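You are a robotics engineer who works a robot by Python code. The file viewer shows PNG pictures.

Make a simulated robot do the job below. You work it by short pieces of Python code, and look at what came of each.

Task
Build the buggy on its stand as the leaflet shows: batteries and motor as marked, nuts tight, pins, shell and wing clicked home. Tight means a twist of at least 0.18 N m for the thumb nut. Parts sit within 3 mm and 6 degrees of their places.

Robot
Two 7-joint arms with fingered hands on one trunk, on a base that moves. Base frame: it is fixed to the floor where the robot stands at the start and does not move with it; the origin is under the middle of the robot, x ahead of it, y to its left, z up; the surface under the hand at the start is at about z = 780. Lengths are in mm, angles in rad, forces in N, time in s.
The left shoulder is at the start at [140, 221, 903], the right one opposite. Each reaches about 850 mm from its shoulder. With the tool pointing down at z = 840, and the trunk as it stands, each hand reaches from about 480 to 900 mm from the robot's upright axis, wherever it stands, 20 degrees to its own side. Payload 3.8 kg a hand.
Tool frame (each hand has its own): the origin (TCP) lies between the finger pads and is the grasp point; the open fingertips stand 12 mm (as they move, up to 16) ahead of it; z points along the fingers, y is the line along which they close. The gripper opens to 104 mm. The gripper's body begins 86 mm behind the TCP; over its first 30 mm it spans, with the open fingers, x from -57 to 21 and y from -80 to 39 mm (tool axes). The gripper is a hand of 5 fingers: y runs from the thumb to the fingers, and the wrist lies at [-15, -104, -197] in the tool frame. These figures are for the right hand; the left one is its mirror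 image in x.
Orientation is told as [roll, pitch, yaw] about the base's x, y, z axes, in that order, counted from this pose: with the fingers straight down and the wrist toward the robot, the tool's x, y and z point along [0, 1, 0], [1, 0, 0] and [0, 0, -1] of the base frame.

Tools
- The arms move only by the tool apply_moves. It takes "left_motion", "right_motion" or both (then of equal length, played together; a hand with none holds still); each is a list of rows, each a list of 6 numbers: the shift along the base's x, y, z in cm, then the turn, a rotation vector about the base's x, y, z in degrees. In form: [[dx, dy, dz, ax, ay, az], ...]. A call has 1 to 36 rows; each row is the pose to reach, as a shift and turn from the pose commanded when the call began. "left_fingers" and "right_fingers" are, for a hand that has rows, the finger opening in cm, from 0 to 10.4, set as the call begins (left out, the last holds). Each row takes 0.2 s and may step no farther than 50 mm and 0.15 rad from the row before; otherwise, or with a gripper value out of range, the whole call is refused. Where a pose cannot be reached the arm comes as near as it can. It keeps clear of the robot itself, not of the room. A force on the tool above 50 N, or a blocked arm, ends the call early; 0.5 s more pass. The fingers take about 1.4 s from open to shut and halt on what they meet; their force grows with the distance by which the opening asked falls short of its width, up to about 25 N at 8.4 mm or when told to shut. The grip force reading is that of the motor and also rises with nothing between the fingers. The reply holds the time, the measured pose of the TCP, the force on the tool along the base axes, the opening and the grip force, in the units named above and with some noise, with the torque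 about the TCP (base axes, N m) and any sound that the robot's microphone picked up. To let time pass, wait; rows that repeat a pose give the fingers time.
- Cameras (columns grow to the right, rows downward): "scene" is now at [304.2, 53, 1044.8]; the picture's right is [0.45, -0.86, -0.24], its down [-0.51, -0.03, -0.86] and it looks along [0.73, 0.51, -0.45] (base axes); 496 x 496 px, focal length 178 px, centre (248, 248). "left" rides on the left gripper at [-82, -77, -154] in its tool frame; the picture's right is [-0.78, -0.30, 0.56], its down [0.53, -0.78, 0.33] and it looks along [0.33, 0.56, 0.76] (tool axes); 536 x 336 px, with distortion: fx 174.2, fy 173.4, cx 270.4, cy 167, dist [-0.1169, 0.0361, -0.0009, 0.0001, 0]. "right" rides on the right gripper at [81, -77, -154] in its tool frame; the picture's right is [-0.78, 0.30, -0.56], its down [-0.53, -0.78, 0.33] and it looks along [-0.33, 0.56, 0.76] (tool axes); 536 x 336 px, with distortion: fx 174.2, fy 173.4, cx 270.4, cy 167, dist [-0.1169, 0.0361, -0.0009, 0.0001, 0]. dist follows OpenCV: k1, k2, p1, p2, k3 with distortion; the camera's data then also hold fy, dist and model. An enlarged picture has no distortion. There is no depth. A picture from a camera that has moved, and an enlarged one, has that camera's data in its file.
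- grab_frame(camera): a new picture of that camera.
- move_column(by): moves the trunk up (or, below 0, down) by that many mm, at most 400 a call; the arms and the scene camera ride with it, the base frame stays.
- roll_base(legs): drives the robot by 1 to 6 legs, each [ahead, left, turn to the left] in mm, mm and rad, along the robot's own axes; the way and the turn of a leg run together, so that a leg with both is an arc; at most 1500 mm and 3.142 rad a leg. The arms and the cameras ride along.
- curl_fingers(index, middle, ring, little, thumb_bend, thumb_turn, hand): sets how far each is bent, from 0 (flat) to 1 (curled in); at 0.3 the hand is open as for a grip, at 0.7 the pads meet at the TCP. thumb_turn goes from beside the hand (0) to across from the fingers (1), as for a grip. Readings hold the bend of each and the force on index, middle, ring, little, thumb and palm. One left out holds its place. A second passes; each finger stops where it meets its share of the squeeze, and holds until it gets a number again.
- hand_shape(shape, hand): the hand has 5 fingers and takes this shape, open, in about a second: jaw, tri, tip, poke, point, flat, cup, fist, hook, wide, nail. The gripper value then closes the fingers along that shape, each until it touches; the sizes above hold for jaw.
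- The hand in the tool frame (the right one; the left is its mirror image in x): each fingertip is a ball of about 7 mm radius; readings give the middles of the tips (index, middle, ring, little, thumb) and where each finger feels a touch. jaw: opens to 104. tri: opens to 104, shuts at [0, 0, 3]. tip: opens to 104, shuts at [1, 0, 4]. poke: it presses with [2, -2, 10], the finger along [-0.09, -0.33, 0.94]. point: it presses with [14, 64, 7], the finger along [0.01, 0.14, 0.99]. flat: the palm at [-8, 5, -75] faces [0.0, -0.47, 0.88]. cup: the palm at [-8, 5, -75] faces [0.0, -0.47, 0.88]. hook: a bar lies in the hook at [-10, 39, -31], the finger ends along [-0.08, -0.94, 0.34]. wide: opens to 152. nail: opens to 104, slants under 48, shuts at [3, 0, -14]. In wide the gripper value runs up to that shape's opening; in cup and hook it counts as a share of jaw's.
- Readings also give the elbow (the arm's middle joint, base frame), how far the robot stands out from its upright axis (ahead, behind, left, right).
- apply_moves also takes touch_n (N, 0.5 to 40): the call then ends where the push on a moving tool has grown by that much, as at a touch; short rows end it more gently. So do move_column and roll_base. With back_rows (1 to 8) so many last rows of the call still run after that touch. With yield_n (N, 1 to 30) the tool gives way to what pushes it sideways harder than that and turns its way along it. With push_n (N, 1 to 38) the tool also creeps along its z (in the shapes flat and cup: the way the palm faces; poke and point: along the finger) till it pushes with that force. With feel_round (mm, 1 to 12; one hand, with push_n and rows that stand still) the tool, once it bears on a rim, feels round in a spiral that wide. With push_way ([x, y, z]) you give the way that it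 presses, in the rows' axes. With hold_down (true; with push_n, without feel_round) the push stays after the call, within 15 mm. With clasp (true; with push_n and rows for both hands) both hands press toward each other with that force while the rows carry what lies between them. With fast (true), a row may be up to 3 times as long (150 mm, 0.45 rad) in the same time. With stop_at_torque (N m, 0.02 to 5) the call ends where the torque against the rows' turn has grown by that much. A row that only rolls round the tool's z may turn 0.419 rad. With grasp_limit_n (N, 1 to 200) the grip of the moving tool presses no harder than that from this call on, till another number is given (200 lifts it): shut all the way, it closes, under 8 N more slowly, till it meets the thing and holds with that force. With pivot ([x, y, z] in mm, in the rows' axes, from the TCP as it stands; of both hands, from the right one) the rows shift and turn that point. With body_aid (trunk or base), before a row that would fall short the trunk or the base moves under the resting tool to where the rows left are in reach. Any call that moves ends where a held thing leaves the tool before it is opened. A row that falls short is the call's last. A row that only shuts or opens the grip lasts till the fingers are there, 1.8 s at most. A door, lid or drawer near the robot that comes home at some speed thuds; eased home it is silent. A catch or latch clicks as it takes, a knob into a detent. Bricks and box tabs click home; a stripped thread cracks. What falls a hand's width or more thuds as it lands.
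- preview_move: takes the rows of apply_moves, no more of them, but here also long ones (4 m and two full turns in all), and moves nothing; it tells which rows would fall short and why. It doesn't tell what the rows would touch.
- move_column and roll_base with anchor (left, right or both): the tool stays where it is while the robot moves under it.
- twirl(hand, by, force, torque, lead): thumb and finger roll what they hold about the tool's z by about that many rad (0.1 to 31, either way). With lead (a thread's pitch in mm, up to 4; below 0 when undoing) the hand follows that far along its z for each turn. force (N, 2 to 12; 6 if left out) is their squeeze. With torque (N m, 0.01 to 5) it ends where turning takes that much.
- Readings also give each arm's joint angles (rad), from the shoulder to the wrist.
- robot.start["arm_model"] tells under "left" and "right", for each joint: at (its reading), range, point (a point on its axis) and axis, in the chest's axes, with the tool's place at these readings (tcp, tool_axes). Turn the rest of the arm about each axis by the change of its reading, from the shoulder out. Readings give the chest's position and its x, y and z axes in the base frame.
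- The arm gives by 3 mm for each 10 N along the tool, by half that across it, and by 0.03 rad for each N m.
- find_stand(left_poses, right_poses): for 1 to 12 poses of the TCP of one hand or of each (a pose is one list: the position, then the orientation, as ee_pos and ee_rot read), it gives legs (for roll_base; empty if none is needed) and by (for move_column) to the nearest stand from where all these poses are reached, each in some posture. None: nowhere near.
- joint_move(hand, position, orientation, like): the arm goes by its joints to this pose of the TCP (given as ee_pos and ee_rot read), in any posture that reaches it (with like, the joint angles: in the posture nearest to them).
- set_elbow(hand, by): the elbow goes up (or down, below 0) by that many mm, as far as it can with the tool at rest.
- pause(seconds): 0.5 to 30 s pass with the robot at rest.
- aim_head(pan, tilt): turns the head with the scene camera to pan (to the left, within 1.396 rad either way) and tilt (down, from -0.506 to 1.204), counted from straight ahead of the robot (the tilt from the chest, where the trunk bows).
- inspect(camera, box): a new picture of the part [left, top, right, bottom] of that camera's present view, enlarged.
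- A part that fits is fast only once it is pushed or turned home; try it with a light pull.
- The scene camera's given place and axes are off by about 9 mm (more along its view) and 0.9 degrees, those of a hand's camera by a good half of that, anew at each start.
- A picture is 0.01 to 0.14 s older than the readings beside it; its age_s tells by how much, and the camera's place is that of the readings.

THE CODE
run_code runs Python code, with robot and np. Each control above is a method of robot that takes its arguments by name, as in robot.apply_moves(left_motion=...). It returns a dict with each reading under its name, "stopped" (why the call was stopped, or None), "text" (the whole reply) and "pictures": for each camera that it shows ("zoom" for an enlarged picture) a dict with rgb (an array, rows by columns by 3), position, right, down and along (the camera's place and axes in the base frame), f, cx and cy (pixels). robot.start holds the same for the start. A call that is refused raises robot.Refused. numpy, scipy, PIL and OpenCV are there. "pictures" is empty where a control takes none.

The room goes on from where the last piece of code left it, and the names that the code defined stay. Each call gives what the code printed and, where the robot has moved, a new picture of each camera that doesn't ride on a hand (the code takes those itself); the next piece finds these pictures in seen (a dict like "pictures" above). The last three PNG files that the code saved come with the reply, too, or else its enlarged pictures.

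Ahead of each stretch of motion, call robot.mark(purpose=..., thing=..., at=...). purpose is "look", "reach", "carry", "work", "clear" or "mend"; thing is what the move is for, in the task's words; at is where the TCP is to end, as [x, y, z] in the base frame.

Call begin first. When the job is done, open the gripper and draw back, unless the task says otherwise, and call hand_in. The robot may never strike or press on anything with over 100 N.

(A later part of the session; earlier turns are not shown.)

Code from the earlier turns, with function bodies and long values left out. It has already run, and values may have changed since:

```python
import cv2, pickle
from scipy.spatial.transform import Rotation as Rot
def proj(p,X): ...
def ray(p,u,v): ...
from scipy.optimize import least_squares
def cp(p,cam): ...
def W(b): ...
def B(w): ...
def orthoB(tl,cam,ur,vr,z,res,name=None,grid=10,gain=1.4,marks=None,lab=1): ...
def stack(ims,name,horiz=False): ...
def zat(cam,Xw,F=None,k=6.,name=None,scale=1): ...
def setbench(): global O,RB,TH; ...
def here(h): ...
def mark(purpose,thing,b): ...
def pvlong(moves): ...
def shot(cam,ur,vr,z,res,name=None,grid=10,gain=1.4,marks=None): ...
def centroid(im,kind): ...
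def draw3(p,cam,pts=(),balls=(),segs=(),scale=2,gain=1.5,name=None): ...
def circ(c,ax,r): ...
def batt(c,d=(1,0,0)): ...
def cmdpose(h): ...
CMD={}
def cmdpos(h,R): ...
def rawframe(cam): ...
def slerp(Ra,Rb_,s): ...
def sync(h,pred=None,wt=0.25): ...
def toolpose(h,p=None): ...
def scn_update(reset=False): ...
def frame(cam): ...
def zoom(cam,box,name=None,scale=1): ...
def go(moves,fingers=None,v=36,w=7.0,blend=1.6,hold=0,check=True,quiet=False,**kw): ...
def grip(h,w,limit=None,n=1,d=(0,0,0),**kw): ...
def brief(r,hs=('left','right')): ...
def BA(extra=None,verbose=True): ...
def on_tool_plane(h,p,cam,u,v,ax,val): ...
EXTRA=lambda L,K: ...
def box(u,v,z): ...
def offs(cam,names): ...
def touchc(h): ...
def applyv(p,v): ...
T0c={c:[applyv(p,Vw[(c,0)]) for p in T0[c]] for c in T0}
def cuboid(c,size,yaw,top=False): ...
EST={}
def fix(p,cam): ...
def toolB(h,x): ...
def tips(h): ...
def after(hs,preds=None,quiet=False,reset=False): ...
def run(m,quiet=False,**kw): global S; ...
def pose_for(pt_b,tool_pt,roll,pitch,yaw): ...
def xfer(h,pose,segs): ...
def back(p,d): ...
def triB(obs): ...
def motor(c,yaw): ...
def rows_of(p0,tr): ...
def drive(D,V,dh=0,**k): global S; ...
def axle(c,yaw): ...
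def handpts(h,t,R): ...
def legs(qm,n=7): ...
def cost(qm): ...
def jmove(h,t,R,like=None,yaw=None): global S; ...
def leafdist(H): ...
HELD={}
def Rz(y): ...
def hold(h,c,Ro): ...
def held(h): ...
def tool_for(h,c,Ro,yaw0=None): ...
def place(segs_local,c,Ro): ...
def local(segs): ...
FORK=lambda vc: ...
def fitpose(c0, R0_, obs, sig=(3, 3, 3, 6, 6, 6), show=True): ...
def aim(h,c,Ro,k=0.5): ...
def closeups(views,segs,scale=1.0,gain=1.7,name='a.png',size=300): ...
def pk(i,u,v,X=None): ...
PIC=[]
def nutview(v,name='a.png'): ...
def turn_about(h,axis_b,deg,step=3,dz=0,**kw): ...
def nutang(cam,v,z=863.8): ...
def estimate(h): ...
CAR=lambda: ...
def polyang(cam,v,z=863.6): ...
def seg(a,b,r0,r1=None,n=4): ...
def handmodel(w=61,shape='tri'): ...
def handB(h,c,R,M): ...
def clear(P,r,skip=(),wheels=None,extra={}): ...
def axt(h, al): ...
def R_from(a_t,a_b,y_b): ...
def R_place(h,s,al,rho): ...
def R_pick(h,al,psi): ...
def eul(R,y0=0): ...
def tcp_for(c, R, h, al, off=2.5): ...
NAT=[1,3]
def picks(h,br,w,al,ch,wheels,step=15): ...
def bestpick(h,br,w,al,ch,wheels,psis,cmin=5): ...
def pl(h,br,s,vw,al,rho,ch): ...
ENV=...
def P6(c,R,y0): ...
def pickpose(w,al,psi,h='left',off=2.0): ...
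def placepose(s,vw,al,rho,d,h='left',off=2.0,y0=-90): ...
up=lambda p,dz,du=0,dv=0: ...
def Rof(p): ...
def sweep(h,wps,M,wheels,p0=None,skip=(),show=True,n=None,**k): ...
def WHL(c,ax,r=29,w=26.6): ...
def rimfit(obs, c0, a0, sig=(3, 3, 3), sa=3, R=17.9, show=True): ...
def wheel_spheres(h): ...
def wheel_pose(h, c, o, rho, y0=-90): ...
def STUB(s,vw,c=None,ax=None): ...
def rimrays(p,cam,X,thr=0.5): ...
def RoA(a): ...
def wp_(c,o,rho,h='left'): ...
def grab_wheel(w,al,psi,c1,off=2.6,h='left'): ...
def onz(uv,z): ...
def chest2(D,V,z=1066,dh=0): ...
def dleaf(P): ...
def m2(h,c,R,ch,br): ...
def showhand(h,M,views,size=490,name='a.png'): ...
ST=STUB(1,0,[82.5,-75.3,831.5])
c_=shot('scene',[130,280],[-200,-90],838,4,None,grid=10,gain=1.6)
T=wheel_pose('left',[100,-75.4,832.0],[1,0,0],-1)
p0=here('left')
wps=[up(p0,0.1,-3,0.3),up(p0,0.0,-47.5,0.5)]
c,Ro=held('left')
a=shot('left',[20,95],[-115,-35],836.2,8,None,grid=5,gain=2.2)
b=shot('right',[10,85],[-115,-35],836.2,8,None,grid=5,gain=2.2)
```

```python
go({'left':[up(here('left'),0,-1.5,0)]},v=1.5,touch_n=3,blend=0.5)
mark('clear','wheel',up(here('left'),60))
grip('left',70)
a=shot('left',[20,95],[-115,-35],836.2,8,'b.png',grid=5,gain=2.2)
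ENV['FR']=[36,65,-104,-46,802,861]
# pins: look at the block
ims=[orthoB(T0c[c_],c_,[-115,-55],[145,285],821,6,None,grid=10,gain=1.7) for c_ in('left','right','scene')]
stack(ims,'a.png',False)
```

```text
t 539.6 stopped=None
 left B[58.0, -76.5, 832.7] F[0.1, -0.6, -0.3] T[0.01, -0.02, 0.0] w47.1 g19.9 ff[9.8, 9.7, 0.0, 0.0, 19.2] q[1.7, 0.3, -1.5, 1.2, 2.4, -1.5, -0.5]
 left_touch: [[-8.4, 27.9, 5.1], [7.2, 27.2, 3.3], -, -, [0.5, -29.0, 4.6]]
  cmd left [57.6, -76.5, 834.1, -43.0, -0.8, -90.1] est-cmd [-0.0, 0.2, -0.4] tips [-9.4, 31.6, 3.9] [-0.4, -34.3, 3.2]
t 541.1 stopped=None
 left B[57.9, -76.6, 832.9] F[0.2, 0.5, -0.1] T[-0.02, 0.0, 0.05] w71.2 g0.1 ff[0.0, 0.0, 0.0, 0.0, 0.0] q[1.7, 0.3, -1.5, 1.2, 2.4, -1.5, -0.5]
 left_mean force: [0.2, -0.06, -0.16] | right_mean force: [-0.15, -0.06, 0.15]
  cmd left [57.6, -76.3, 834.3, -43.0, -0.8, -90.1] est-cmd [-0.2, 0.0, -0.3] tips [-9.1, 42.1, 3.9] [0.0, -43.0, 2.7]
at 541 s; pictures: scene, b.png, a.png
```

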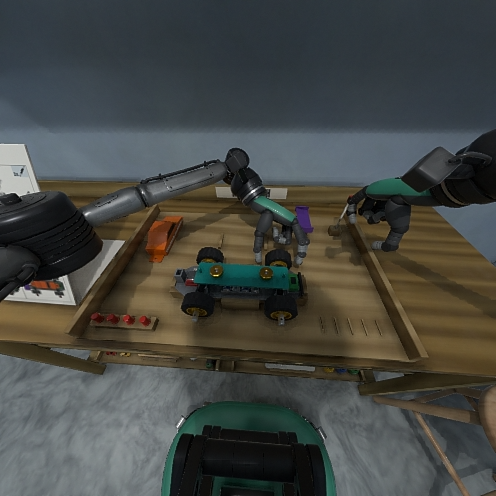

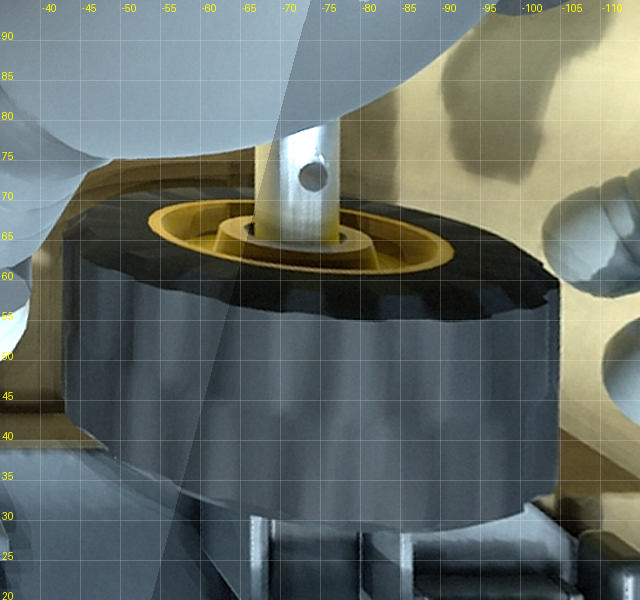

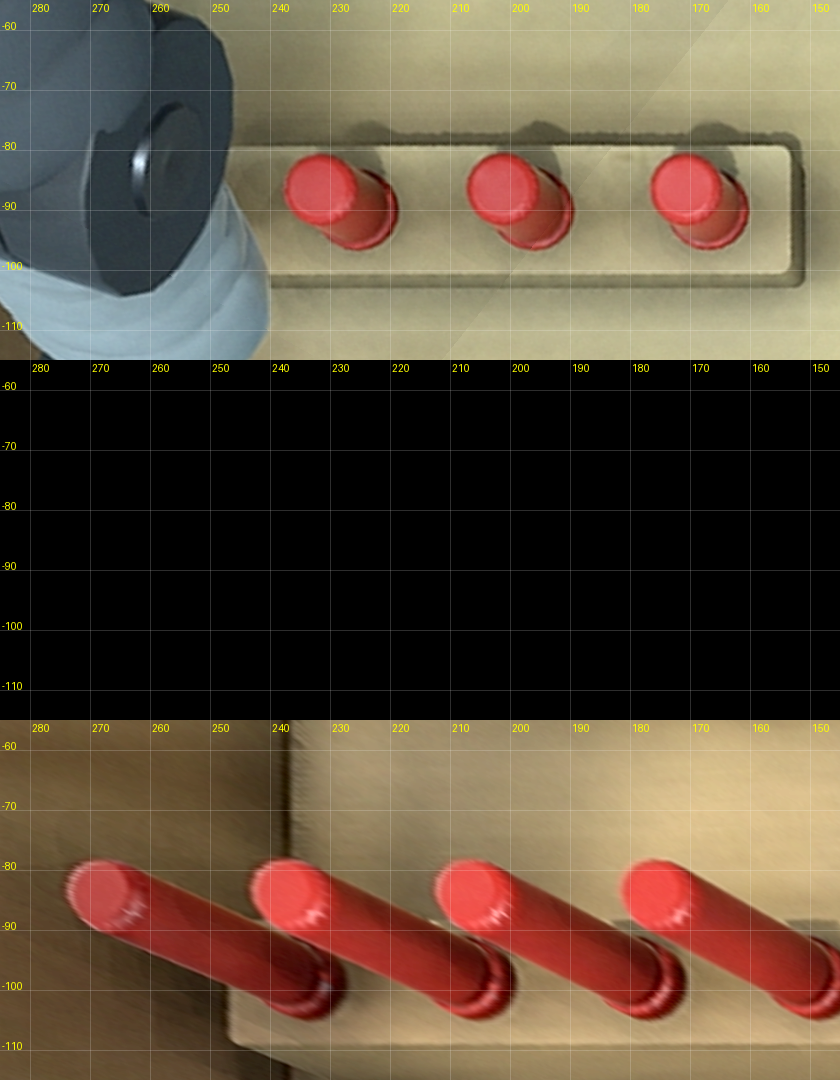

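```python
PIN=[np.array([-87.5,169.7+30*k,825.]) for k in range(4)]
def mp(h,p,ch,br=None):
    m=m2(h,np.array(p[:3],float),Rof(np.array(p,float)),ch,br or (NAT if h=='left' else [0,2]));return '%.2f/%d'%m[:2]
for D in(500,530,560):
  for V in(-30,30):
    for z in(1040,1110,1170):
        ch=chest2(D,V,z)
        print(D,V,z,'pick',[mp('left',[-87,v,822,r,0,y],ch) for v,r,y in[(170,8,-40),(260,-8,-40),(260,-8,0)]],'near',[mp('left',[-76,v,853,8,0,-90],ch) for v in(75,-75)],'far',[mp('left',[73,v,853,-8,0,-90],ch) for v in(75,-75)],'shell',mp('left',[140,224,815,0,0,90],ch),mp('left',[0,0,875,0,0,0],ch),'R',[mp('right',p,ch) for p in([195,-146,840,0,0,0],[187,-239,900,0,0,0],[0,124,885,0,0,0],[28,50,930,0,0,0])])
```

```text
500 -30 1040 pick ['-0.06/0', '0.24/95', '-0.03/0'] near ['0.25/80', '0.40/95'] far ['0.67/105', '0.73/125'] shell 0.33/50 0.38/95 R ['0.84/110', '0.66/115', '0.40/115', '0.61/100']
500 -30 1110 pick ['0.08/105', '0.36/120', '0.10/110'] near ['0.36/100', '0.50/110'] far ['0.71/120', '0.64/140'] shell 0.42/120 0.46/120 R ['0.78/110', '0.66/125', '0.39/105', '0.61/130']
500 -30 1170 pick ['0.24/145', '0.51/170', '0.26/145'] near ['0.50/135', '0.64/155'] far ['0.72/175', '0.50/140'] shell 0.49/185 0.58/165 R ['0.77/105', '0.67/115', '0.37/100', '0.60/115']
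500 30 1040 pick ['-0.06/0', '0.14/80', '-0.10/0'] near ['0.28/80', '0.52/105'] far ['0.71/110', '0.55/130'] shell 0.32/55 0.51/100 R ['0.76/100', '0.53/115', '0.57/105', '0.61/90']
500 30 1110 pick ['0.07/95', '0.27/105', '0.04/0'] near ['0.39/95', '0.62/120'] far ['0.76/130', '0.45/130'] shell 0.38/100 0.59/140 R ['0.76/115', '0.54/125', '0.58/125', '0.67/130']
500 30 1170 pick ['0.24/135', '0.42/155', '0.20/145'] near ['0.53/150', '0.75/160'] far ['0.75/160', '0.20/125'] shell 0.45/175 0.71/170 R ['0.71/110', '0.53/130', '0.56/120', '0.71/115']
530 -30 1040 pick ['0.05/0', '0.34/95', '0.07/90'] near ['0.36/80', '0.51/95'] far ['0.64/100', '0.64/140'] shell 0.35/80 0.48/110 R ['0.77/110', '0.59/125', '0.39/120', '0.60/120']
530 -30 1110 pick ['0.18/105', '0.46/125', '0.20/110'] near ['0.48/100', '0.62/110'] far ['0.68/135', '0.50/140'] shell 0.44/180 0.57/125 R ['0.74/110', '0.58/130', '0.37/110', '0.60/125']
530 -30 1170 pick ['0.34/145', '0.62/190', '0.36/145'] near ['0.62/140', '0.75/155'] far ['0.56/265', '-1.00/0'] shell -1.00/0 0.69/160 R ['0.65/110', '0.54/130', '0.35/95', '0.58/115']
530 30 1040 pick ['0.04/0', '0.24/80', '0.00/0'] near ['0.39/80', '0.63/105'] far ['0.68/115', '0.44/125'] shell 0.32/65 0.61/115 R ['0.68/115', '0.45/125', '0.57/120', '0.65/105']
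530 30 1110 pick ['0.18/95', '0.37/105', '0.14/105'] near ['0.50/100', '0.73/125'] far ['0.70/160', '0.22/120'] shell 0.40/170 0.70/140 R ['0.66/120', '0.44/130', '0.58/130', '0.71/120']
530 30 1170 pick ['0.34/135', '0.53/160', '0.30/135'] near ['0.64/155', '0.78/155'] far ['0.49/205', '-1.00/0'] shell -1.00/0 0.73/160 R ['0.57/130', '0.38/155', '0.54/110', '0.71/120']
560 -30 1040 pick ['0.16/85', '0.44/90', '0.17/90'] near ['0.48/80', '0.62/90'] far ['0.58/115', '0.49/140'] shell 0.37/135 0.59/115 R ['0.67/115', '0.49/130', '0.37/120', '0.58/130']
560 -30 1110 pick ['0.29/105', '0.57/125', '0.30/110'] near ['0.60/100', '0.74/115'] far ['0.56/265', '-1.00/0'] shell -1.00/0 0.69/130 R ['0.59/110', '0.45/145', '0.35/110', '0.57/120']
560 -30 1170 pick ['0.45/145', '0.73/200', '0.46/160'] near ['0.75/140', '0.88/155'] far ['-1.00/0', '-1.00/0'] shell -1.00/0 0.81/160 R ['-1.00/0', '0.34/180', '0.31/95', '0.53/110']
560 30 1040 pick ['0.15/85', '0.35/80', '0.11/90'] near ['0.51/85', '0.74/105'] far ['0.63/125', '0.15/115'] shell 0.33/125 0.71/125 R ['0.59/120', '0.35/140', '0.57/135', '0.67/130']
560 30 1110 pick ['0.29/95', '0.48/105', '0.24/105'] near ['0.63/105', '0.79/125'] far ['0.49/200', '-1.00/0'] shell -1.00/0 0.72/150 R ['0.51/130', '0.30/165', '0.55/120', '0.74/115']
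560 30 1170 pick ['0.44/135', '0.64/180', '0.40/145'] near ['0.77/155', '0.74/145'] far ['-1.00/0', '-1.00/0'] shell -1.00/0 0.72/160 R ['0.25/185', '0.24/205', '0.52/105', '0.71/110']
at 541 s; pictures: none, as the robot has not moved
```

```python
S=robot.move_column(by=100);after(['left','right'],reset=True)
mark('reach','pin',[-87.5,170,821])
drive(525,-35)
S=robot.hand_shape(shape='tip',hand='left');after(['left'])
print(S['left_fingertips'],B(S['left_elbow']).round(0))
shot('scene',[-115,100],[-135,280],836.2,3.1,'a.png',grid=10)
```

```text
t 543.0 stopped=None
 left B[57.6, -77.0, 933.9] F[0.1, 0.1, 0.6] T[0.01, -0.0, 0.02] w70.6 g0.0 ff[0.0, 0.0, 0.0, 0.0, 0.0] q[1.2, 0.0, -0.8, 0.8, 1.7, -1.8, -0.5]
 right B[71.7, -231.1, 998.2] F[0.6, -0.1, -0.3] T[0.02, 0.01, -0.02] w58.3 g0.0 ff[0.0, 0.0, 0.0, 0.1, 0.0] q[1.1, 1.1, -0.7, 2.2, -2.0, 1.4, -2.5]
  cmd left [57.2, -76.4, 934.4, -42.9, -0.9, -89.9] est-cmd [0.5, 0.1, -0.8] tips [-9.1, 42.1, 3.9] [0.0, -43.0, 2.7]
  cmd right [72.8, -230.6, 999.8, 0.2, 0.4, 15.3] est-cmd [-0.2, -0.6, -1.0] tips [-0.5, 35.7, -5.9] [0.0, -37.3, -6.8]
t 544.6 stopped=None
 left B[-61.3, -85.7, 935.0] F[0.4, -0.5, -0.2] T[0.02, -0.02, -0.01] w70.6 g0.1 ff[0.1, 0.1, 0.0, 0.1, 0.0] q[1.3, 0.0, -0.8, 0.8, 1.7, -1.8, -0.5]
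 right B[-47.9, -240.6, 1000.2] F[-0.1, 0.4, 0.3] T[-0.02, -0.04, 0.02] w58.3 g0.1 ff[0.0, 0.0, 0.0, 0.0, 0.0] q[1.1, 1.1, -0.7, 2.2, -2.0, 1.4, -2.5]
  cmd left [-60.0, -86.9, 934.7, -42.8, -0.9, -90.5] est-cmd [-0.5, 0.6, 0.5] tips [-9.1, 42.1, 3.9] [0.0, -43.0, 2.7]
  cmd right [-45.7, -241.0, 999.8, 0.1, 0.2, 14.8] est-cmd [-1.5, -0.6, 0.2] tips [-0.5, 35.7, -5.9] [0.0, -37.3, -6.8]
[-117.11409951406094, -6.738873953832995, -0.005806544024877736] [-531.  -37.    1.] -0.1
t 545.5 stopped=None
 left B[-58.6, -85.9, 935.0] F[0.6, 0.7, -0.1] T[-0.01, -0.03, -0.01] w98.4 g0.0 ff[0.0, 0.0, 0.0, 0.0, 0.0] q[1.3, 0.0, -0.8, 0.8, 1.7, -1.8, -0.5]
  cmd left [-60.1, -87.0, 934.9, -43.0, -0.9, -90.4] est-cmd [0.9, 0.5, 0.2] tips [-1.3, 57.9, 2.3] [0.0, -59.3, 2.2]
[[-1.3, 57.9, 2.3], [9.8, -4.4, -45.2], [25.6, -7.5, -55.7], [36.3, -8.3, -62.4], [0.0, -59.3, 2.2]] [-205.  171. 1029.]
at 545 s; pictures: scene, a.png
```

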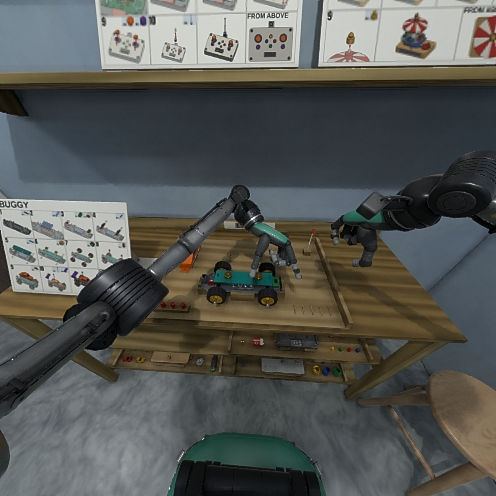

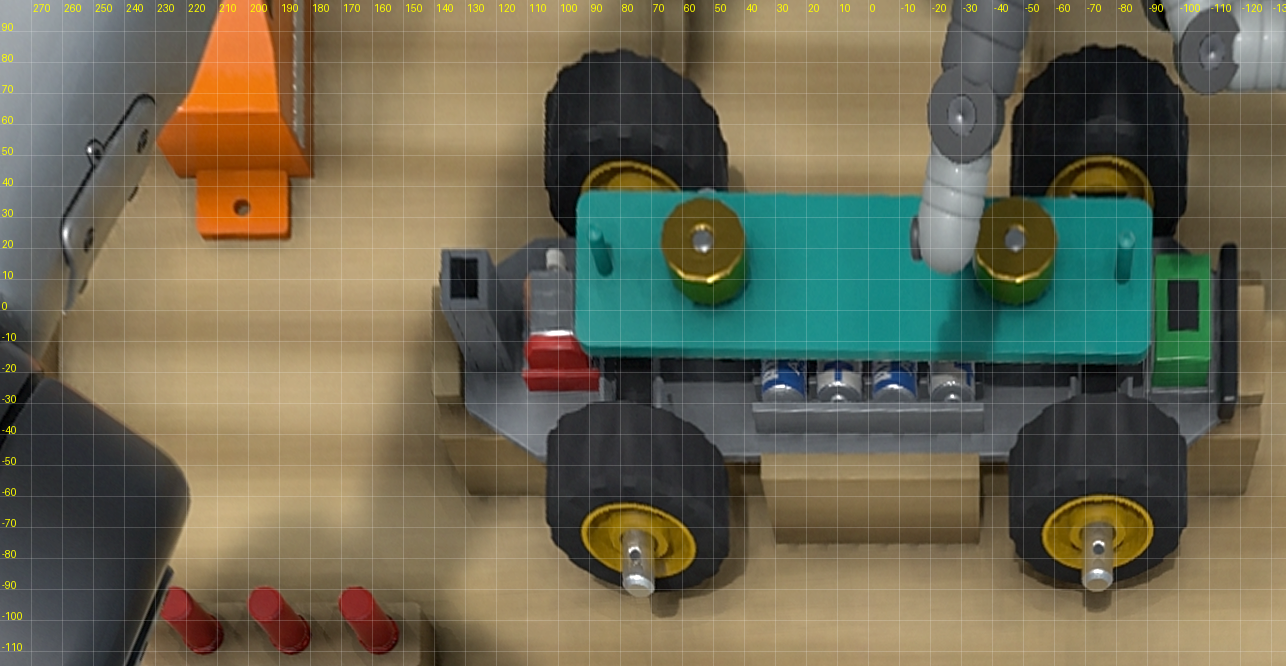

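```python
def PINM(top,ax=(0,0,1),L=12):
    top=np.array(top,float);a=np.array(ax,float);return [circ(top,a,5.6),circ(top-a*17,a,6.4),circ(top-a*(18+L),a,1.5),W(np.array([top-a*18,top-a*(18+L)]))]
def pinpick(k,roll,yaw=-40,P=None):
    P=PIN[k] if P is None else P;return pose_for(np.array(P)-[0,0,5.5],[-0.7,0,3.3],roll,0,yaw)
pp=pinpick(0,8);HT=handmodel(14,'tip');HT26=handmodel(26,'tip')
wps=[np.r_[-80,100,915,0,0,-55],up(pp,45),up(pp,17)]
sweep('left',wps,HT26,[])
pvlong({'left':wps+[pp,up(pp,45),[-78,75,885,8,0,-90],[-78,75,852,8,0,-90]]})
go({'left':wps},fingers={'left':26})
print(S['left_fingertips'],B(S['left_elbow']).round(0))
closeups([('left',PIN[0],5),('scene',PIN[0],12),('right',PIN[0],8)],PINM(PIN[0])[:2]+PINM(PIN[1])[:2],size=490)
```

```text
least clearance (4.4, 'pins', 18, [-87.0, 170.0, 840.0, 8.0, 0.0, -40.0])
10 ['every row is in reach']
t 548.5 stopped=None
 left B[-86.2, 170.5, 838.1] F[0.4, 0.1, 0.4] T[0.02, 0.01, 0.01] w27.1 g0.0 ff[0.0, 0.0, 0.0, 0.0, 0.0] q[0.4, 1.2, -0.5, 2.3, 0.9, -1.0, 0.1]
  cmd left [-87.3, 169.9, 839.7, 7.9, -0.0, -40.0] est-cmd [0.3, 0.2, -0.7] tips [-1.5, 19.8, 3.6] [0.2, -20.9, 1.6]
[[-1.5, 19.8, 3.6], [9.0, -4.1, -47.3], [25.8, -7.4, -55.0], [36.9, -8.0, -61.6], [0.2, -20.9, 1.6]] [-420.  448. 1024.]
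at 549 s; pictures: scene, a.png
```

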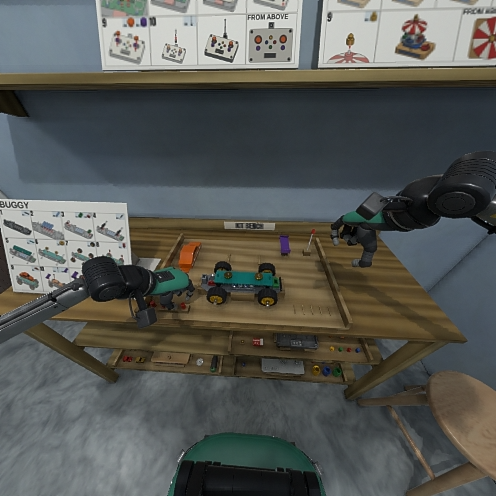

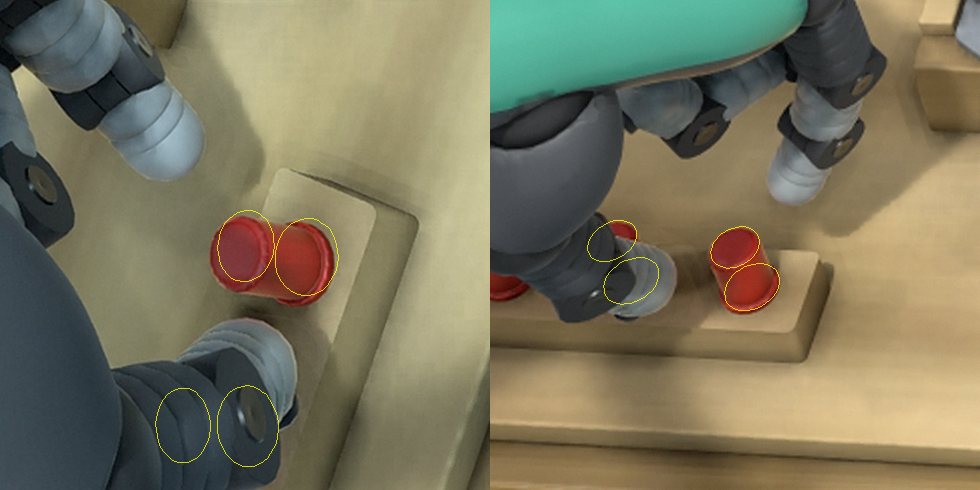

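```python
def redmask(p):
    f=cv2.GaussianBlur(p['rgb'].astype(np.float32),(0,0),0.8);return ((f[...,0]>1.55*f[...,1]+4)&(f[...,0]>1.4*f[...,2]+4)).astype(np.uint8)
def pinfit(cam,P,k=5):
    P=np.array(P,float);p=zat(cam,W(P-[0,0,9]),k=k);pc=cp(p,cam);m=redmask(p);n,lab,st,ce=cv2.connectedComponentsWithStats(m)
    uv=proj(pc,W(P-[0,0,9]))[0];i=min([i for i in range(1,n) if st[i,4]>300],key=lambda i:np.linalg.norm(ce[i]-uv))
    def cen(Q):
        q=np.vstack([proj(pc,circ(Q-[0,0,d],[0,0,1],r)) for d,r in[(0,5.4),(1,5.9),(17,6.5),(18,6.5)]]);M=cv2.moments(cv2.convexHull(q.astype(np.float32)));return np.array([M['m10'],M['m01']])/M['m00'],M['m00']
    s=least_squares(lambda x:cen(P+[x[0],x[1],0])[0]-ce[i]-.5,[0,0],diff_step=None,x_scale=1,jac=lambda x:np.array([(cen(P+[x[0]+a,x[1]+b,0])[0]-cen(P+[x[0],x[1],0])[0])/.5 for a,b in[(.5,0),(0,.5)]]).T)
    Q=P+[s.x[0],s.x[1],0];print('pin',Q.round(1),'area ratio %.2f'%(st[i,4]/cen(Q)[1]));return Q
def grab_pin(k,roll,yaw=-40,h='left'):
    Q=pinfit(h,PIN[k]);T=pinpick(k,roll,yaw,Q);T[:3]-=(EST[h][0]-CMD[h][0])@RB*0.8
    go({h:[T]},v=8,touch_n=3)
    Q=pinfit(h,Q);d=pinpick(k,roll,yaw,Q)[:3]-B(EST[h][0]);d[2]=0;print('shift',d.round(1))
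    if np.linalg.norm(d)>2.5 or S['stopped']: raise RuntimeError('off')
    grip(h,0,limit=16,n=2,d=d*0.8);print(S[h+'_fingertips'])
    hold(h,Q,np.eye(3));closeups([(h,Q,6),('scene',Q,14)],PINM(Q)[:2],size=490)
grab_pin(0,8)
```

```text
pin [-86.7 171.4 825. ] area ratio 1.01
t 549.8 stopped=None
 left B[-85.9, 172.5, 823.3] F[-0.4, 0.5, 0.4] T[-0.02, -0.02, 0.01] w27.1 g0.0 ff[0.1, 0.0, 0.0, 0.1, 0.0] q[0.3, 1.1, -0.5, 2.2, 0.9, -1.0, 0.1]
  cmd left [-86.8, 171.4, 823.3, 7.9, -0.0, -40.0] est-cmd [0.7, 0.8, -0.2] tips [-1.5, 19.8, 3.6] [0.2, -20.9, 1.6]
pin [-86.8 170.9 825. ] area ratio 1.01
shift [-0.6 -1.1  0. ]
t 551.5 stopped=None
 left B[-86.7, 170.8, 823.8] F[2.1, -1.7, 0.1] T[-0.02, -0.01, -0.01] w6.1 g7.5 ff[10.5, 0.0, 0.0, 0.0, 9.9] q[0.3, 1.1, -0.5, 2.2, 0.9, -1.0, 0.1]
 left_touch: [[-1.7, 5.6, 4.0], -, -, -, [-0.3, -5.3, 1.6]]
  cmd left [-87.2, 170.5, 823.3, 7.9, -0.0, -40.1] est-cmd [0.7, 0.5, 0.4] tips [-0.8, 8.6, 4.3] [2.1, -12.1, 2.5]
[[-0.8, 8.6, 4.3], [8.7, -4.1, -53.7], [24.3, -8.4, -61.3], [35.8, -8.1, -67.1], [2.1, -12.1, 2.5]]
at 552 s; pictures: scene, a.png
```

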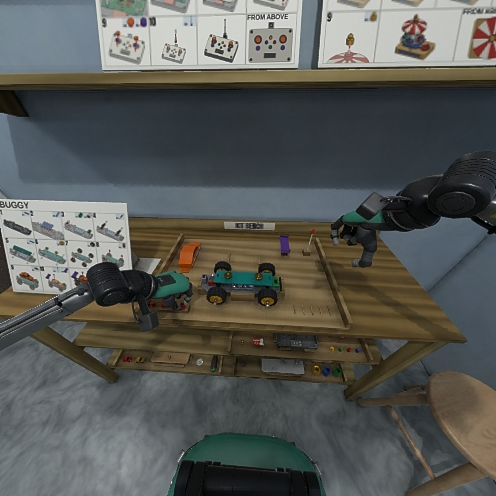

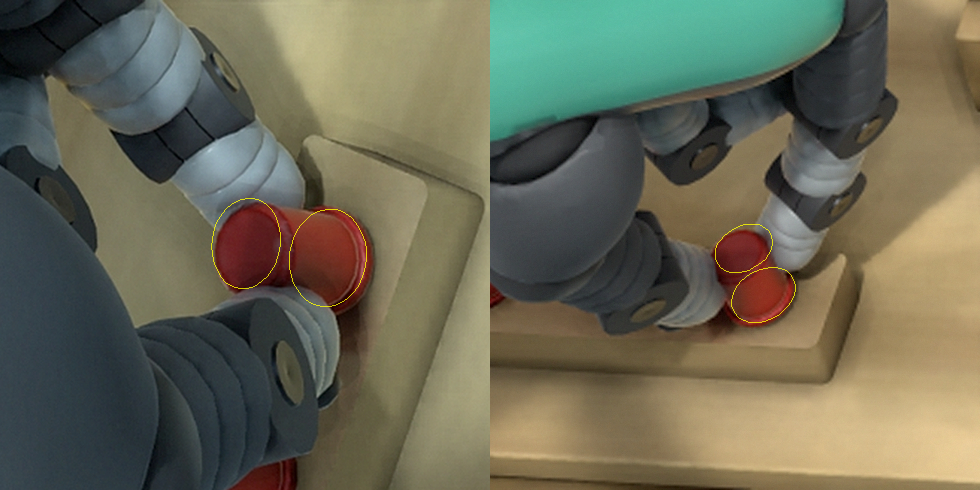

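```python
HOLE={'NL':np.array([-78.9,74.8,836.3]),'NR':np.array([-76.5,-74.3,836.3]),'FL':np.array([70.3,75.3,836.3]),'FR':np.array([73.0,-74.8,836.3])}
def pin_pose(top,yaw,h='left'):
    c,Ro=HELD[h];R=Rz(yaw)@RoZ(Ro[:,2]);return P6(np.array(top,float)-R@c,R,yaw)
def RoZ(a_t):
    # rotation (tool->bench) that takes a_t to +z and keeps the tool's y as near +u as can be
    yt=np.array([0,1.,0])-a_t*a_t[1];yt/=np.linalg.norm(yt);return np.array([[0,0,1.],[1.,0,0],[0,1.,0]]).T@np.array([a_t,yt,np.cross(a_t,yt)])
p0=here('left');hov=pin_pose(HOLE['NL']+[-0.5,0,38],-90);print(hov.round(1))
mark('carry','pin',pin_pose(HOLE['NL']+[0,0,18],-90))
go({'left':[up(p0,8,0.4,-0.3),up(p0,24),np.r_[-86,135,875,8,0,-62],up(hov,8),hov]},v=24,w=7)
print(S['left_fingertips'])
c,Ro=held('left');print(c,Ro[:,2])
def HOLEM(k): return [circ(HOLE[k],[0,0,1],1.8)]
X=c-[0,0,26]
closeups([('left',X,5),('scene',X,16),('right',X,9)],PINM(c,Ro[:,2])+HOLEM('NL'),size=490)
```

```text
[-79.1  74.6 873.1   7.8  -0.  -90. ]
t 554.4 stopped=None
 left B[-78.4, 73.9, 873.7] F[-0.0, -0.7, -0.6] T[-0.0, -0.01, 0.02] w8.6 g7.0 ff[6.4, 0.1, 0.0, 0.0, 6.4] q[0.8, 0.8, -0.7, 2.0, 1.4, -1.3, -0.8]
 left_touch: [[-3.1, 3.3, 4.5], -, -, -, [-2.0, -7.6, 2.0]]
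  cmd left [-79.1, 74.9, 873.0, 7.9, -0.0, -90.0] est-cmd [0.2, -0.3, 0.1] tips [-2.2, 9.1, 3.8] [-0.4, -11.9, 2.1]
[[-2.2, 9.1, 3.8], [8.8, -2.3, -59.2], [25.2, -3.7, -66.1], [36.5, -5.6, -70.8], [-0.4, -11.9, 2.1]]
[-79.13781687  74.683505   874.32792237] [-0.00184238 -0.00057627  0.99999814]
at 554 s; pictures: scene, a.png
```

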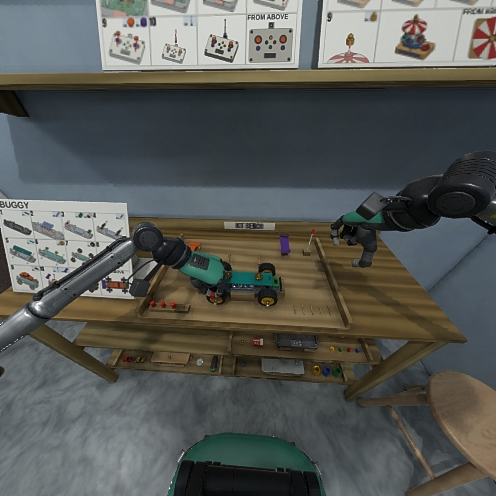

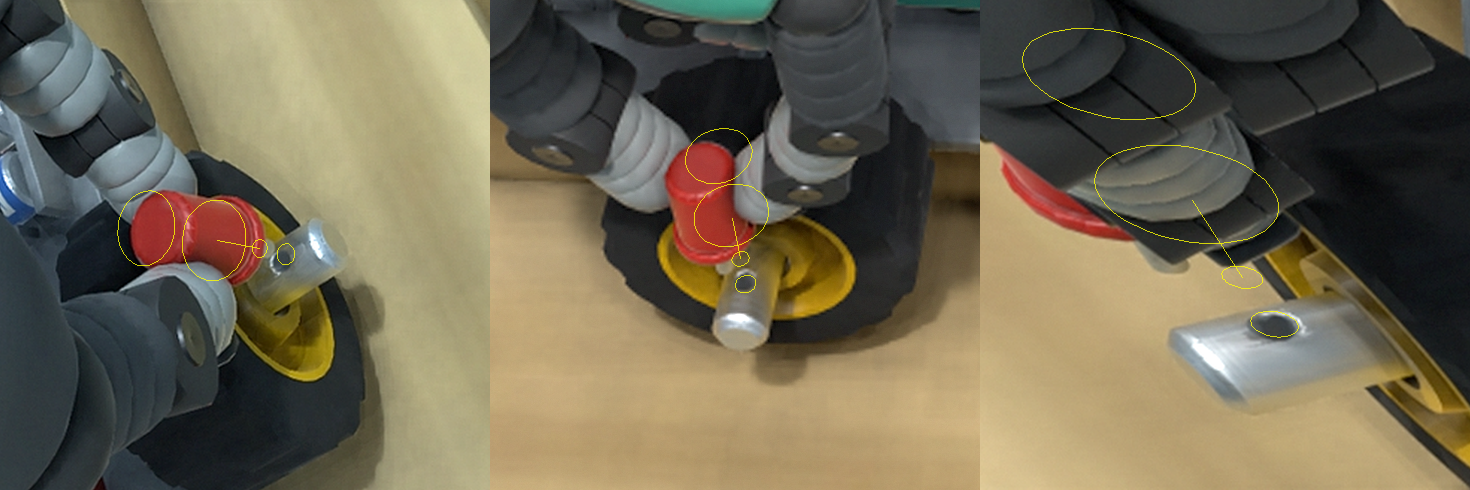

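```python
X=HOLE['NL']+[-1.5,1,12]
def cu(views,segs,size=490,name='a.png',gain=1.8,mag=2.0):
    ims=[];PIC.clear()
    for cam,X,k in views:
        p=zat(cam,W(X),k=k)
        if p is None: PIC.append(None);continue
        I=draw3(p,cam,segs=segs,scale=mag*(1.0 if cam=='scene' else 496/332),gain=gain);sc=I.width/p['rgb'].shape[1]
        uv=proj(cp(p,cam),W(X))[0]*sc;x0=int(np.clip(uv[0]-size/2,0,I.width-size));y0=int(np.clip(uv[1]-size/2,0,I.height-size))
        PIC.append((p,cam,sc,x0-size*len(ims),y0));ims.append(I.crop((x0,y0,x0+size,y0+size)))
    stack(ims,name,True)
cu([('left',X+[0,0,6],6),('scene',X+[0,0,6],14),('right',X+[0,0,2],6)],[],mag=2)
```

```text
at 554 s; pictures: a.png
```

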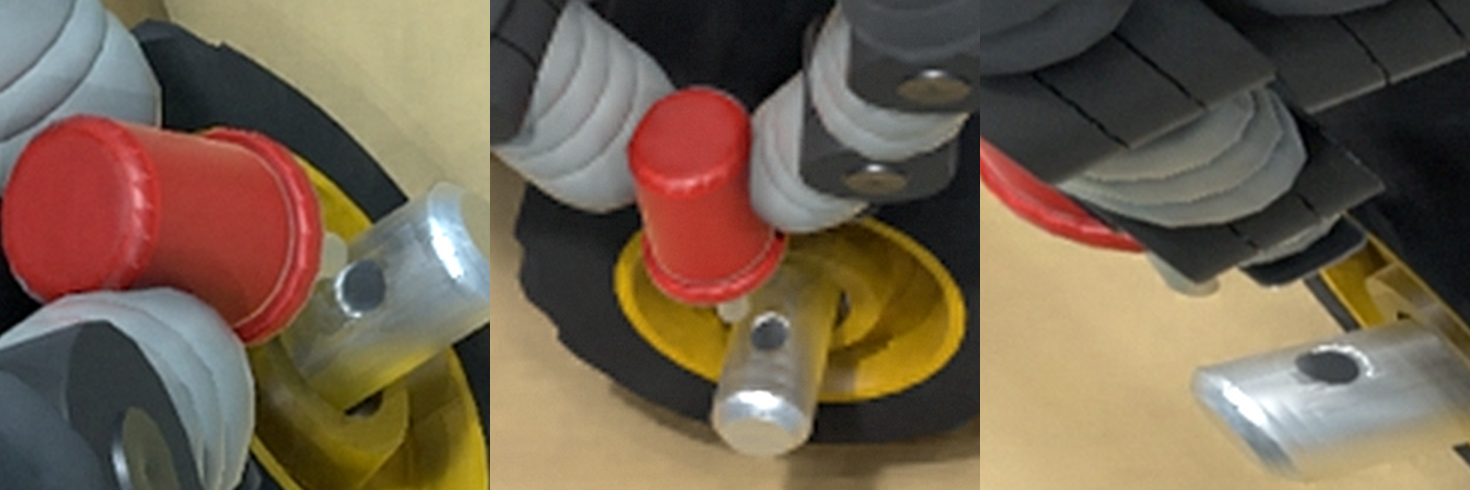

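```python
def rayB(o):
    p,cam,sc,uv,_=o;pc=cp(p,cam);return B(pc['position']),ray(pc,uv[0]/sc,uv[1]/sc)@RB
def tri_(L):
    A=np.zeros((3,3));b=np.zeros(3)
    for o,d in L: M=np.eye(3)-np.outer(d,d);A+=M;b+=M@o
    X=np.linalg.solve(A,b);return X,[round(float(np.linalg.norm(np.cross(X-o,d))),2) for o,d in L]
def reltri(hole,others):
    # hole: {view:(u,v)}; others: name->{view:(u,v)}; each camera is shifted so its hole ray meets the common point
    L={i:rayB(pk(i,*uv)) for i,uv in hole.items()};H,r=tri_(list(L.values()));print('hole',H.round(1),r)
    sh={i:(H-o)-d*((H-o)@d) for i,(o,d) in L.items()};out={}
    for n,ob in others.items():
        X,r=tri_([(rayB(pk(i,*uv))[0]+sh[i],rayB(pk(i,*uv))[1]) for i,uv in ob.items()]);out[n]=X-H;print(n,(X-H).round(2),r)
    return H,out
H,o=reltri({0:(362,286),1:(769,333),2:(1328,367)},{'tip':{0:(327,255),1:(733,308),2:(1192,284)},'top':{0:(73,210),1:(690,135)},'flange':{0:(247,237),1:(714,250)}})
```

```text
hole [-78.4  75.2 836.2] [0.84, 0.21, 1.02]
tip [-4.46  1.23 10.92] [0.07, 0.12, 0.06]
top [-5.04  1.69 39.62] [0.12, 0.12]
flange [-5.43  1.62 21.8 ] [0.04, 0.04]
at 554 s; pictures: none, as the robot has not moved
```

```python
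def about(p,pt,d,rot):
    # turn pose p by rotation vector rot (deg, bench axes) about point pt, then shift by d
    Rr=Rot.from_rotvec(np.radians(rot)).as_matrix();return P6(np.array(pt)+Rr@(p[:3]-pt)+d,Rr@Rof(p),p[5])
tip=H+o['tip'];T=about(here('left'),tip,-o['tip']+[0,0,1.6],[0,-2.0,0]);print(T.round(1))
go({'left':[T]},v=5,blend=1,touch_n=2.5)
cu([('left',H+[0,0,8],6),('scene',H+[0,0,8],14),('right',H+[0,0,6],6)],[],mag=2)
```

```text
[-75.5  73.6 863.8   9.9  -0.  -90. ]
t 555.8 stopped=stopped in row 3 (left hand): the force on the tool changed by as much as was asked; the commanded pose now lies on the row's line, as far along as the tool got
 left B[-76.7, 74.2, 865.2] F[0.4, 0.6, 0.4] T[0.04, -0.01, -0.01] w7.4 g9.4 ff[7.5, 0.0, 0.0, 0.0, 8.7] q[0.8, 0.8, -0.7, 2.0, 1.4, -1.3, -0.8]
 left_touch: [[-3.6, 4.1, 4.0], -, -, -, [-1.4, -7.8, 4.0]] | stopped in row 3 (left hand): the force on the tool changed by as much as was asked; the commanded pose now lies on the row's line, as far along as the tool got
  cmd left [-76.1, 74.2, 865.5, 9.9, 0.0, -89.9] est-cmd [-0.1, -0.0, 0.2] tips [-2.2, 9.1, 3.8] [0.6, -12.3, 2.0]
at 556 s; pictures: scene, a.png
```

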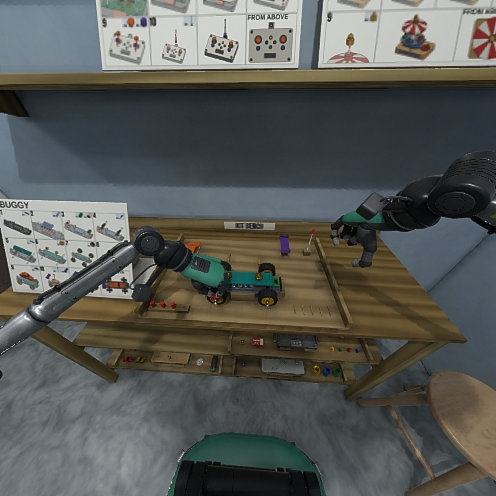

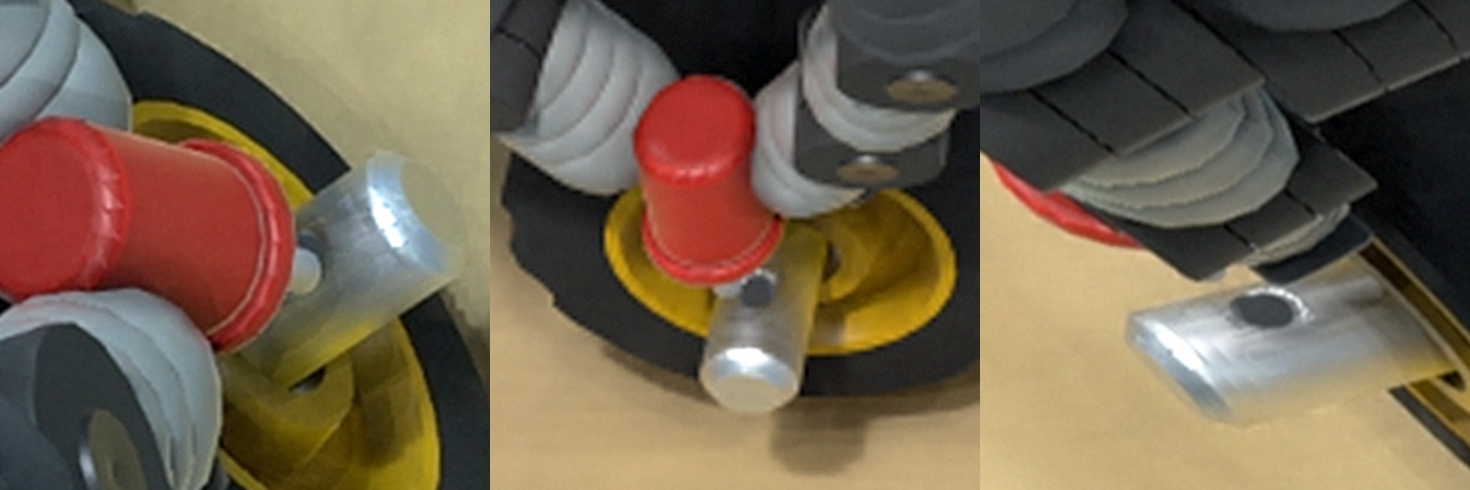

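```python
H,o=reltri({0:(304,260),1:(757,289),2:(1262,310)},{'tip':{0:(300,270),1:(728,281),2:(1205,267)},'top':{0:(42,210),1:(696,123)}})
print(S['left_touch'],S['left_fingertips'])
```

```text
hole [-77.9  74.4 835.6] [0.87, 0.43, 1.08]
tip [-1.42  2.07  3.57] [0.17, 0.19, 0.24]
top [-3.24  1.36 32.26] [0.02, 0.02]
[[-3.6, 4.1, 4.0], None, None, None, [-1.4, -7.8, 4.0]] [[-2.2, 9.1, 3.8], [8.8, -2.3, -59.2], [25.2, -3.7, -66.1], [36.5, -5.6, -70.8], [0.6, -12.3, 2.0]]
at 556 s; pictures: none, as the robot has not moved
```

```python
go({'left':[up(here('left'),-2.6,1.4,-2.0)]},v=2,blend=0.5,touch_n=4)
cu([('left',H+[0,0,6],6),('scene',H+[0,0,6],14),('right',H+[0,0,6],6)],[],mag=2)
```

```text
t 557.1 stopped=stopped in row 3 (left hand): the force on the tool changed by as much as was asked; the commanded pose now lies on the row's line, as far along as the tool got
 left B[-75.5, 73.2, 865.3] F[-0.4, 1.5, 1.2] T[0.04, 0.0, 0.02] w7.5 g14.5 ff[11.4, 0.0, 0.1, 0.0, 13.5] q[0.8, 0.8, -0.7, 2.0, 1.4, -1.3, -0.8]
 left_touch: [[-1.8, 4.4, 2.8], -, -, -, [-1.2, -7.2, 2.6]] | stopped in row 3 (left hand): the force on the tool changed by as much as was asked; the commanded pose now lies on the row's line, as far along as the tool got
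  cmd left [-75.6, 73.4, 864.7, 9.9, 0.1, -89.9] est-cmd [-0.1, 0.1, 0.1] tips [-0.7, 7.5, 4.4] [-0.7, -10.7, 1.9]
at 557 s; pictures: scene, a.png
```

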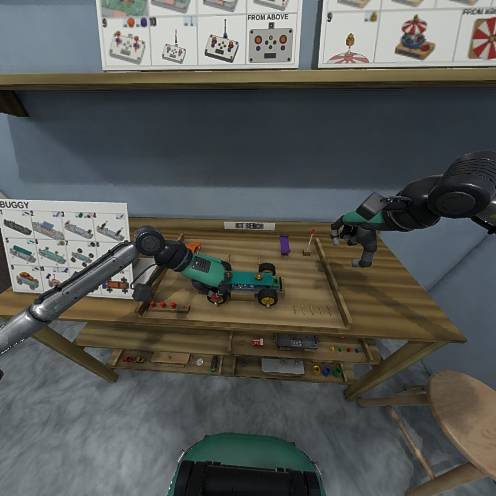

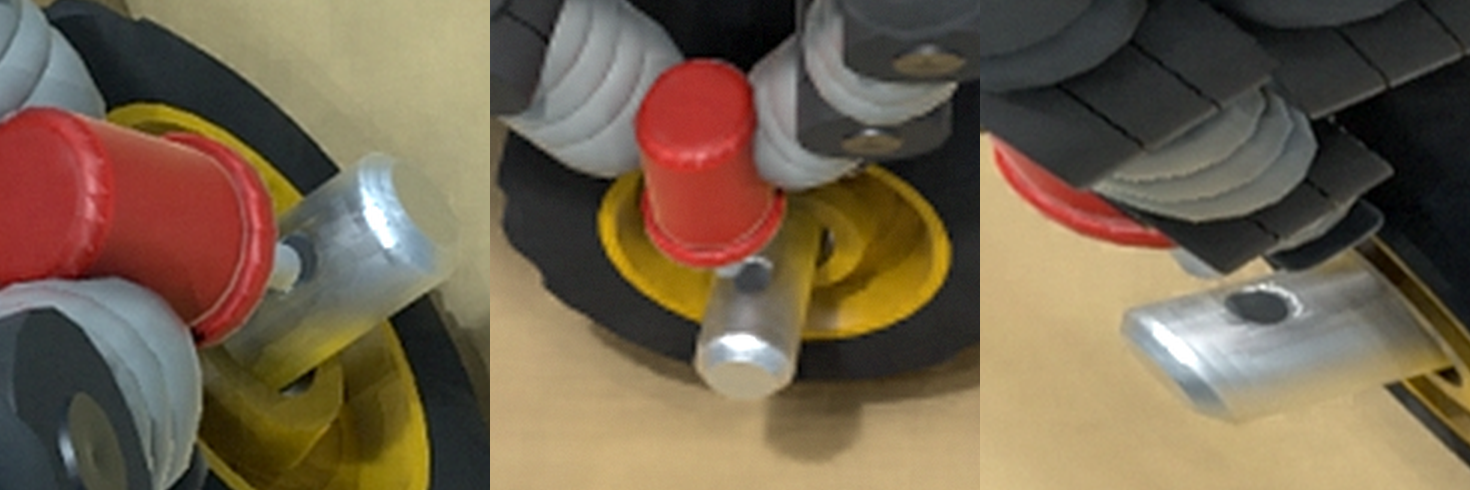

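```python
H,o=reltri({0:(292,258),1:(752,274),2:(1258,306)},{'tip':{0:(280,266),1:(727,262),2:(1205,265)},'top':{0:(22,198),1:(697,107)}})
t,R_=EST['left'];print([B(t+R_@np.array(S['left_fingertips'][i])).round(1) for i in(0,4)],(H+o['top']).round(1))
X=np.array([-57,75,830.7]);ps=zat('scene',W(X+[-13,0,0]),k=10)
cu([('scene',[-70,75,850],8),('right',[-66,70,855],3.5)],WHL(X,[-1,0,0]),mag=1.3,size=600)
```

```text
hole [-77.6  73.9 835.2] [0.61, 0.6, 0.96]
tip [-1.21  1.71  3.86] [0.08, 0.13, 0.07]
top [-3.32  0.74 32.66] [0.02, 0.02]
[array([-75.6,  66.1, 860.2]), array([-76.1,  84.3, 862.8])] [-80.9  74.7 867.9]
at 557 s; pictures: a.png
```

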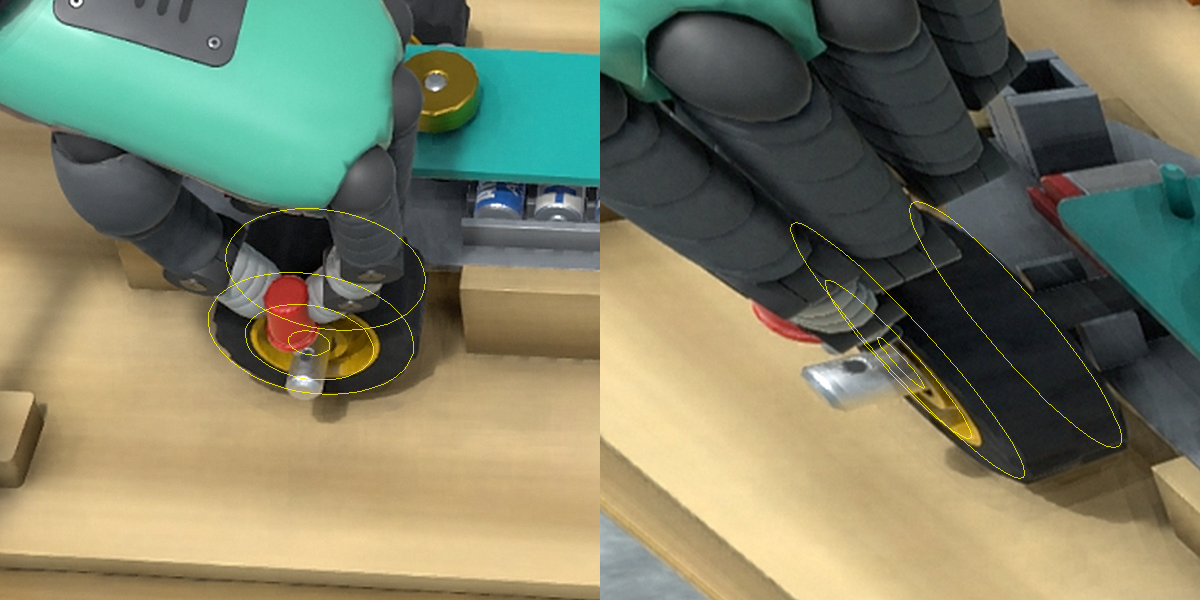

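```python
tip=H+o['tip'];T=about(here('left'),tip,[0.5,-0.9,-1.2],[1.0,-6.0,0]);print(T.round(1))
go({'left':[T]},v=2,w=2.5,blend=0.6,hold=1)
Hn=np.array([-78.2,75,836.2])
cu([('left',Hn+[0,0,9],6),('scene',Hn+[0,0,9],14),('right',Hn+[0,0,6],6)],[],mag=2)
```

```text
[-77.8  72.1 863.6  15.9   1.1 -89.8]
t 558.6 stopped=None
 left B[-78.3, 72.9, 864.8] F[0.0, 0.2, 1.5] T[0.01, -0.05, 0.0] w5.9 g7.2 ff[5.8, 0.0, 0.0, 0.1, 7.3] q[0.7, 0.9, -0.7, 2.1, 1.3, -1.2, -0.8]
 left_touch: [[-1.5, 4.4, 3.8], -, -, -, [0.3, -8.4, 5.0]]
  cmd left [-77.9, 72.1, 863.6, 15.8, 1.1, -89.8] est-cmd [0.2, 0.2, 0.7] tips [-0.7, 7.5, 4.4] [0.2, -12.2, 2.8]
at 559 s; pictures: scene, a.png
```

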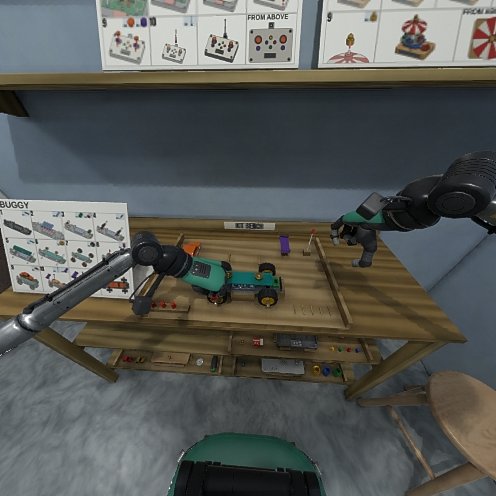

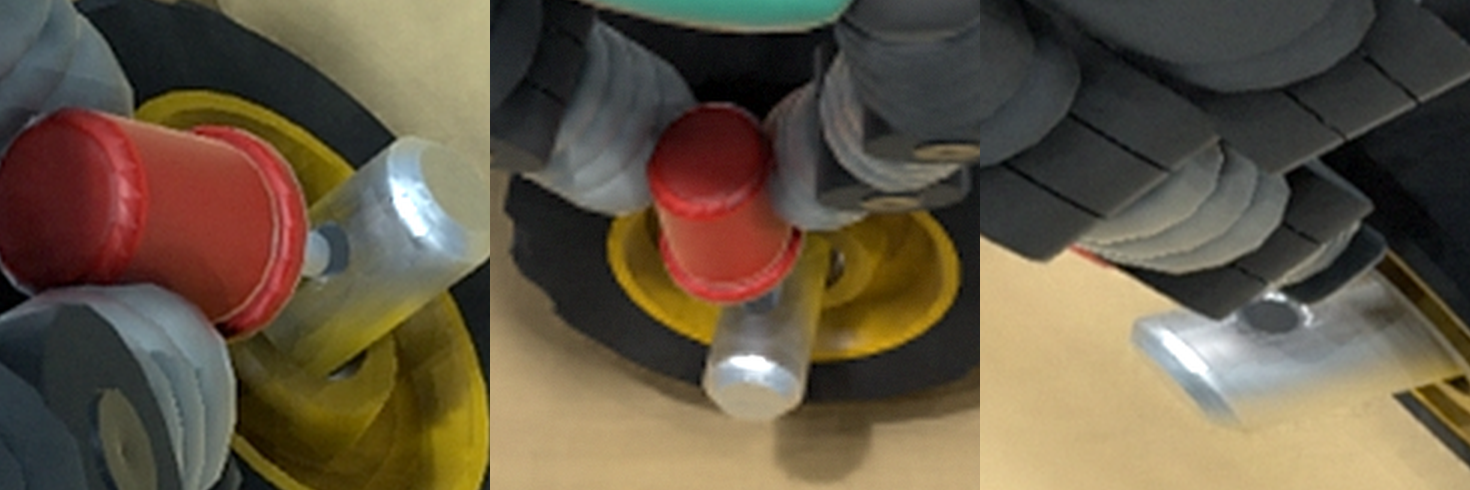

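```python
H,o=reltri({0:(326,248),1:(759,292),2:(1272,316)},{'top':{0:(66,200),1:(710,160)},'fl':{0:(228,230),1:(731,245)}})
a=o['top']-o['fl'];print(np.linalg.norm(a));a/=np.linalg.norm(a);print(a,o['top']-a*28.7)
oo,d=rayB(pk(0,310,253));oh,dh=rayB(pk(0,326,248));sh=(H-oh)-dh*((H-oh)@dh)
top=H+o['top'];ts=np.linspace(150,230,801);P=oo+sh+ts[:,None]*d;i=np.abs(np.linalg.norm(P-top,axis=1)-28.7)[400:].argmin()+400;print(P[i]-H)
t,R_=EST['left'];print([B(t+R_@np.array(S['left_fingertips'][i])).round(1) for i in(0,4)])
```

```text
hole [-77.6  74.  835.4] [0.6, 0.59, 1.1]
top [-5.22  0.11 29.9 ] [0.12, 0.12]
fl [-3.2   0.57 13.16] [0.25, 0.25]
16.87493360134502
[-0.1202638  -0.02718702  0.99236963] [-1.77340043  0.88995842  1.42036351]
[0.19542169 0.31307192 1.67814234]
[array([-77.2,  64.9, 859.7]), array([-76.8,  84.5, 861.9])]
at 559 s; pictures: none, as the robot has not moved
```

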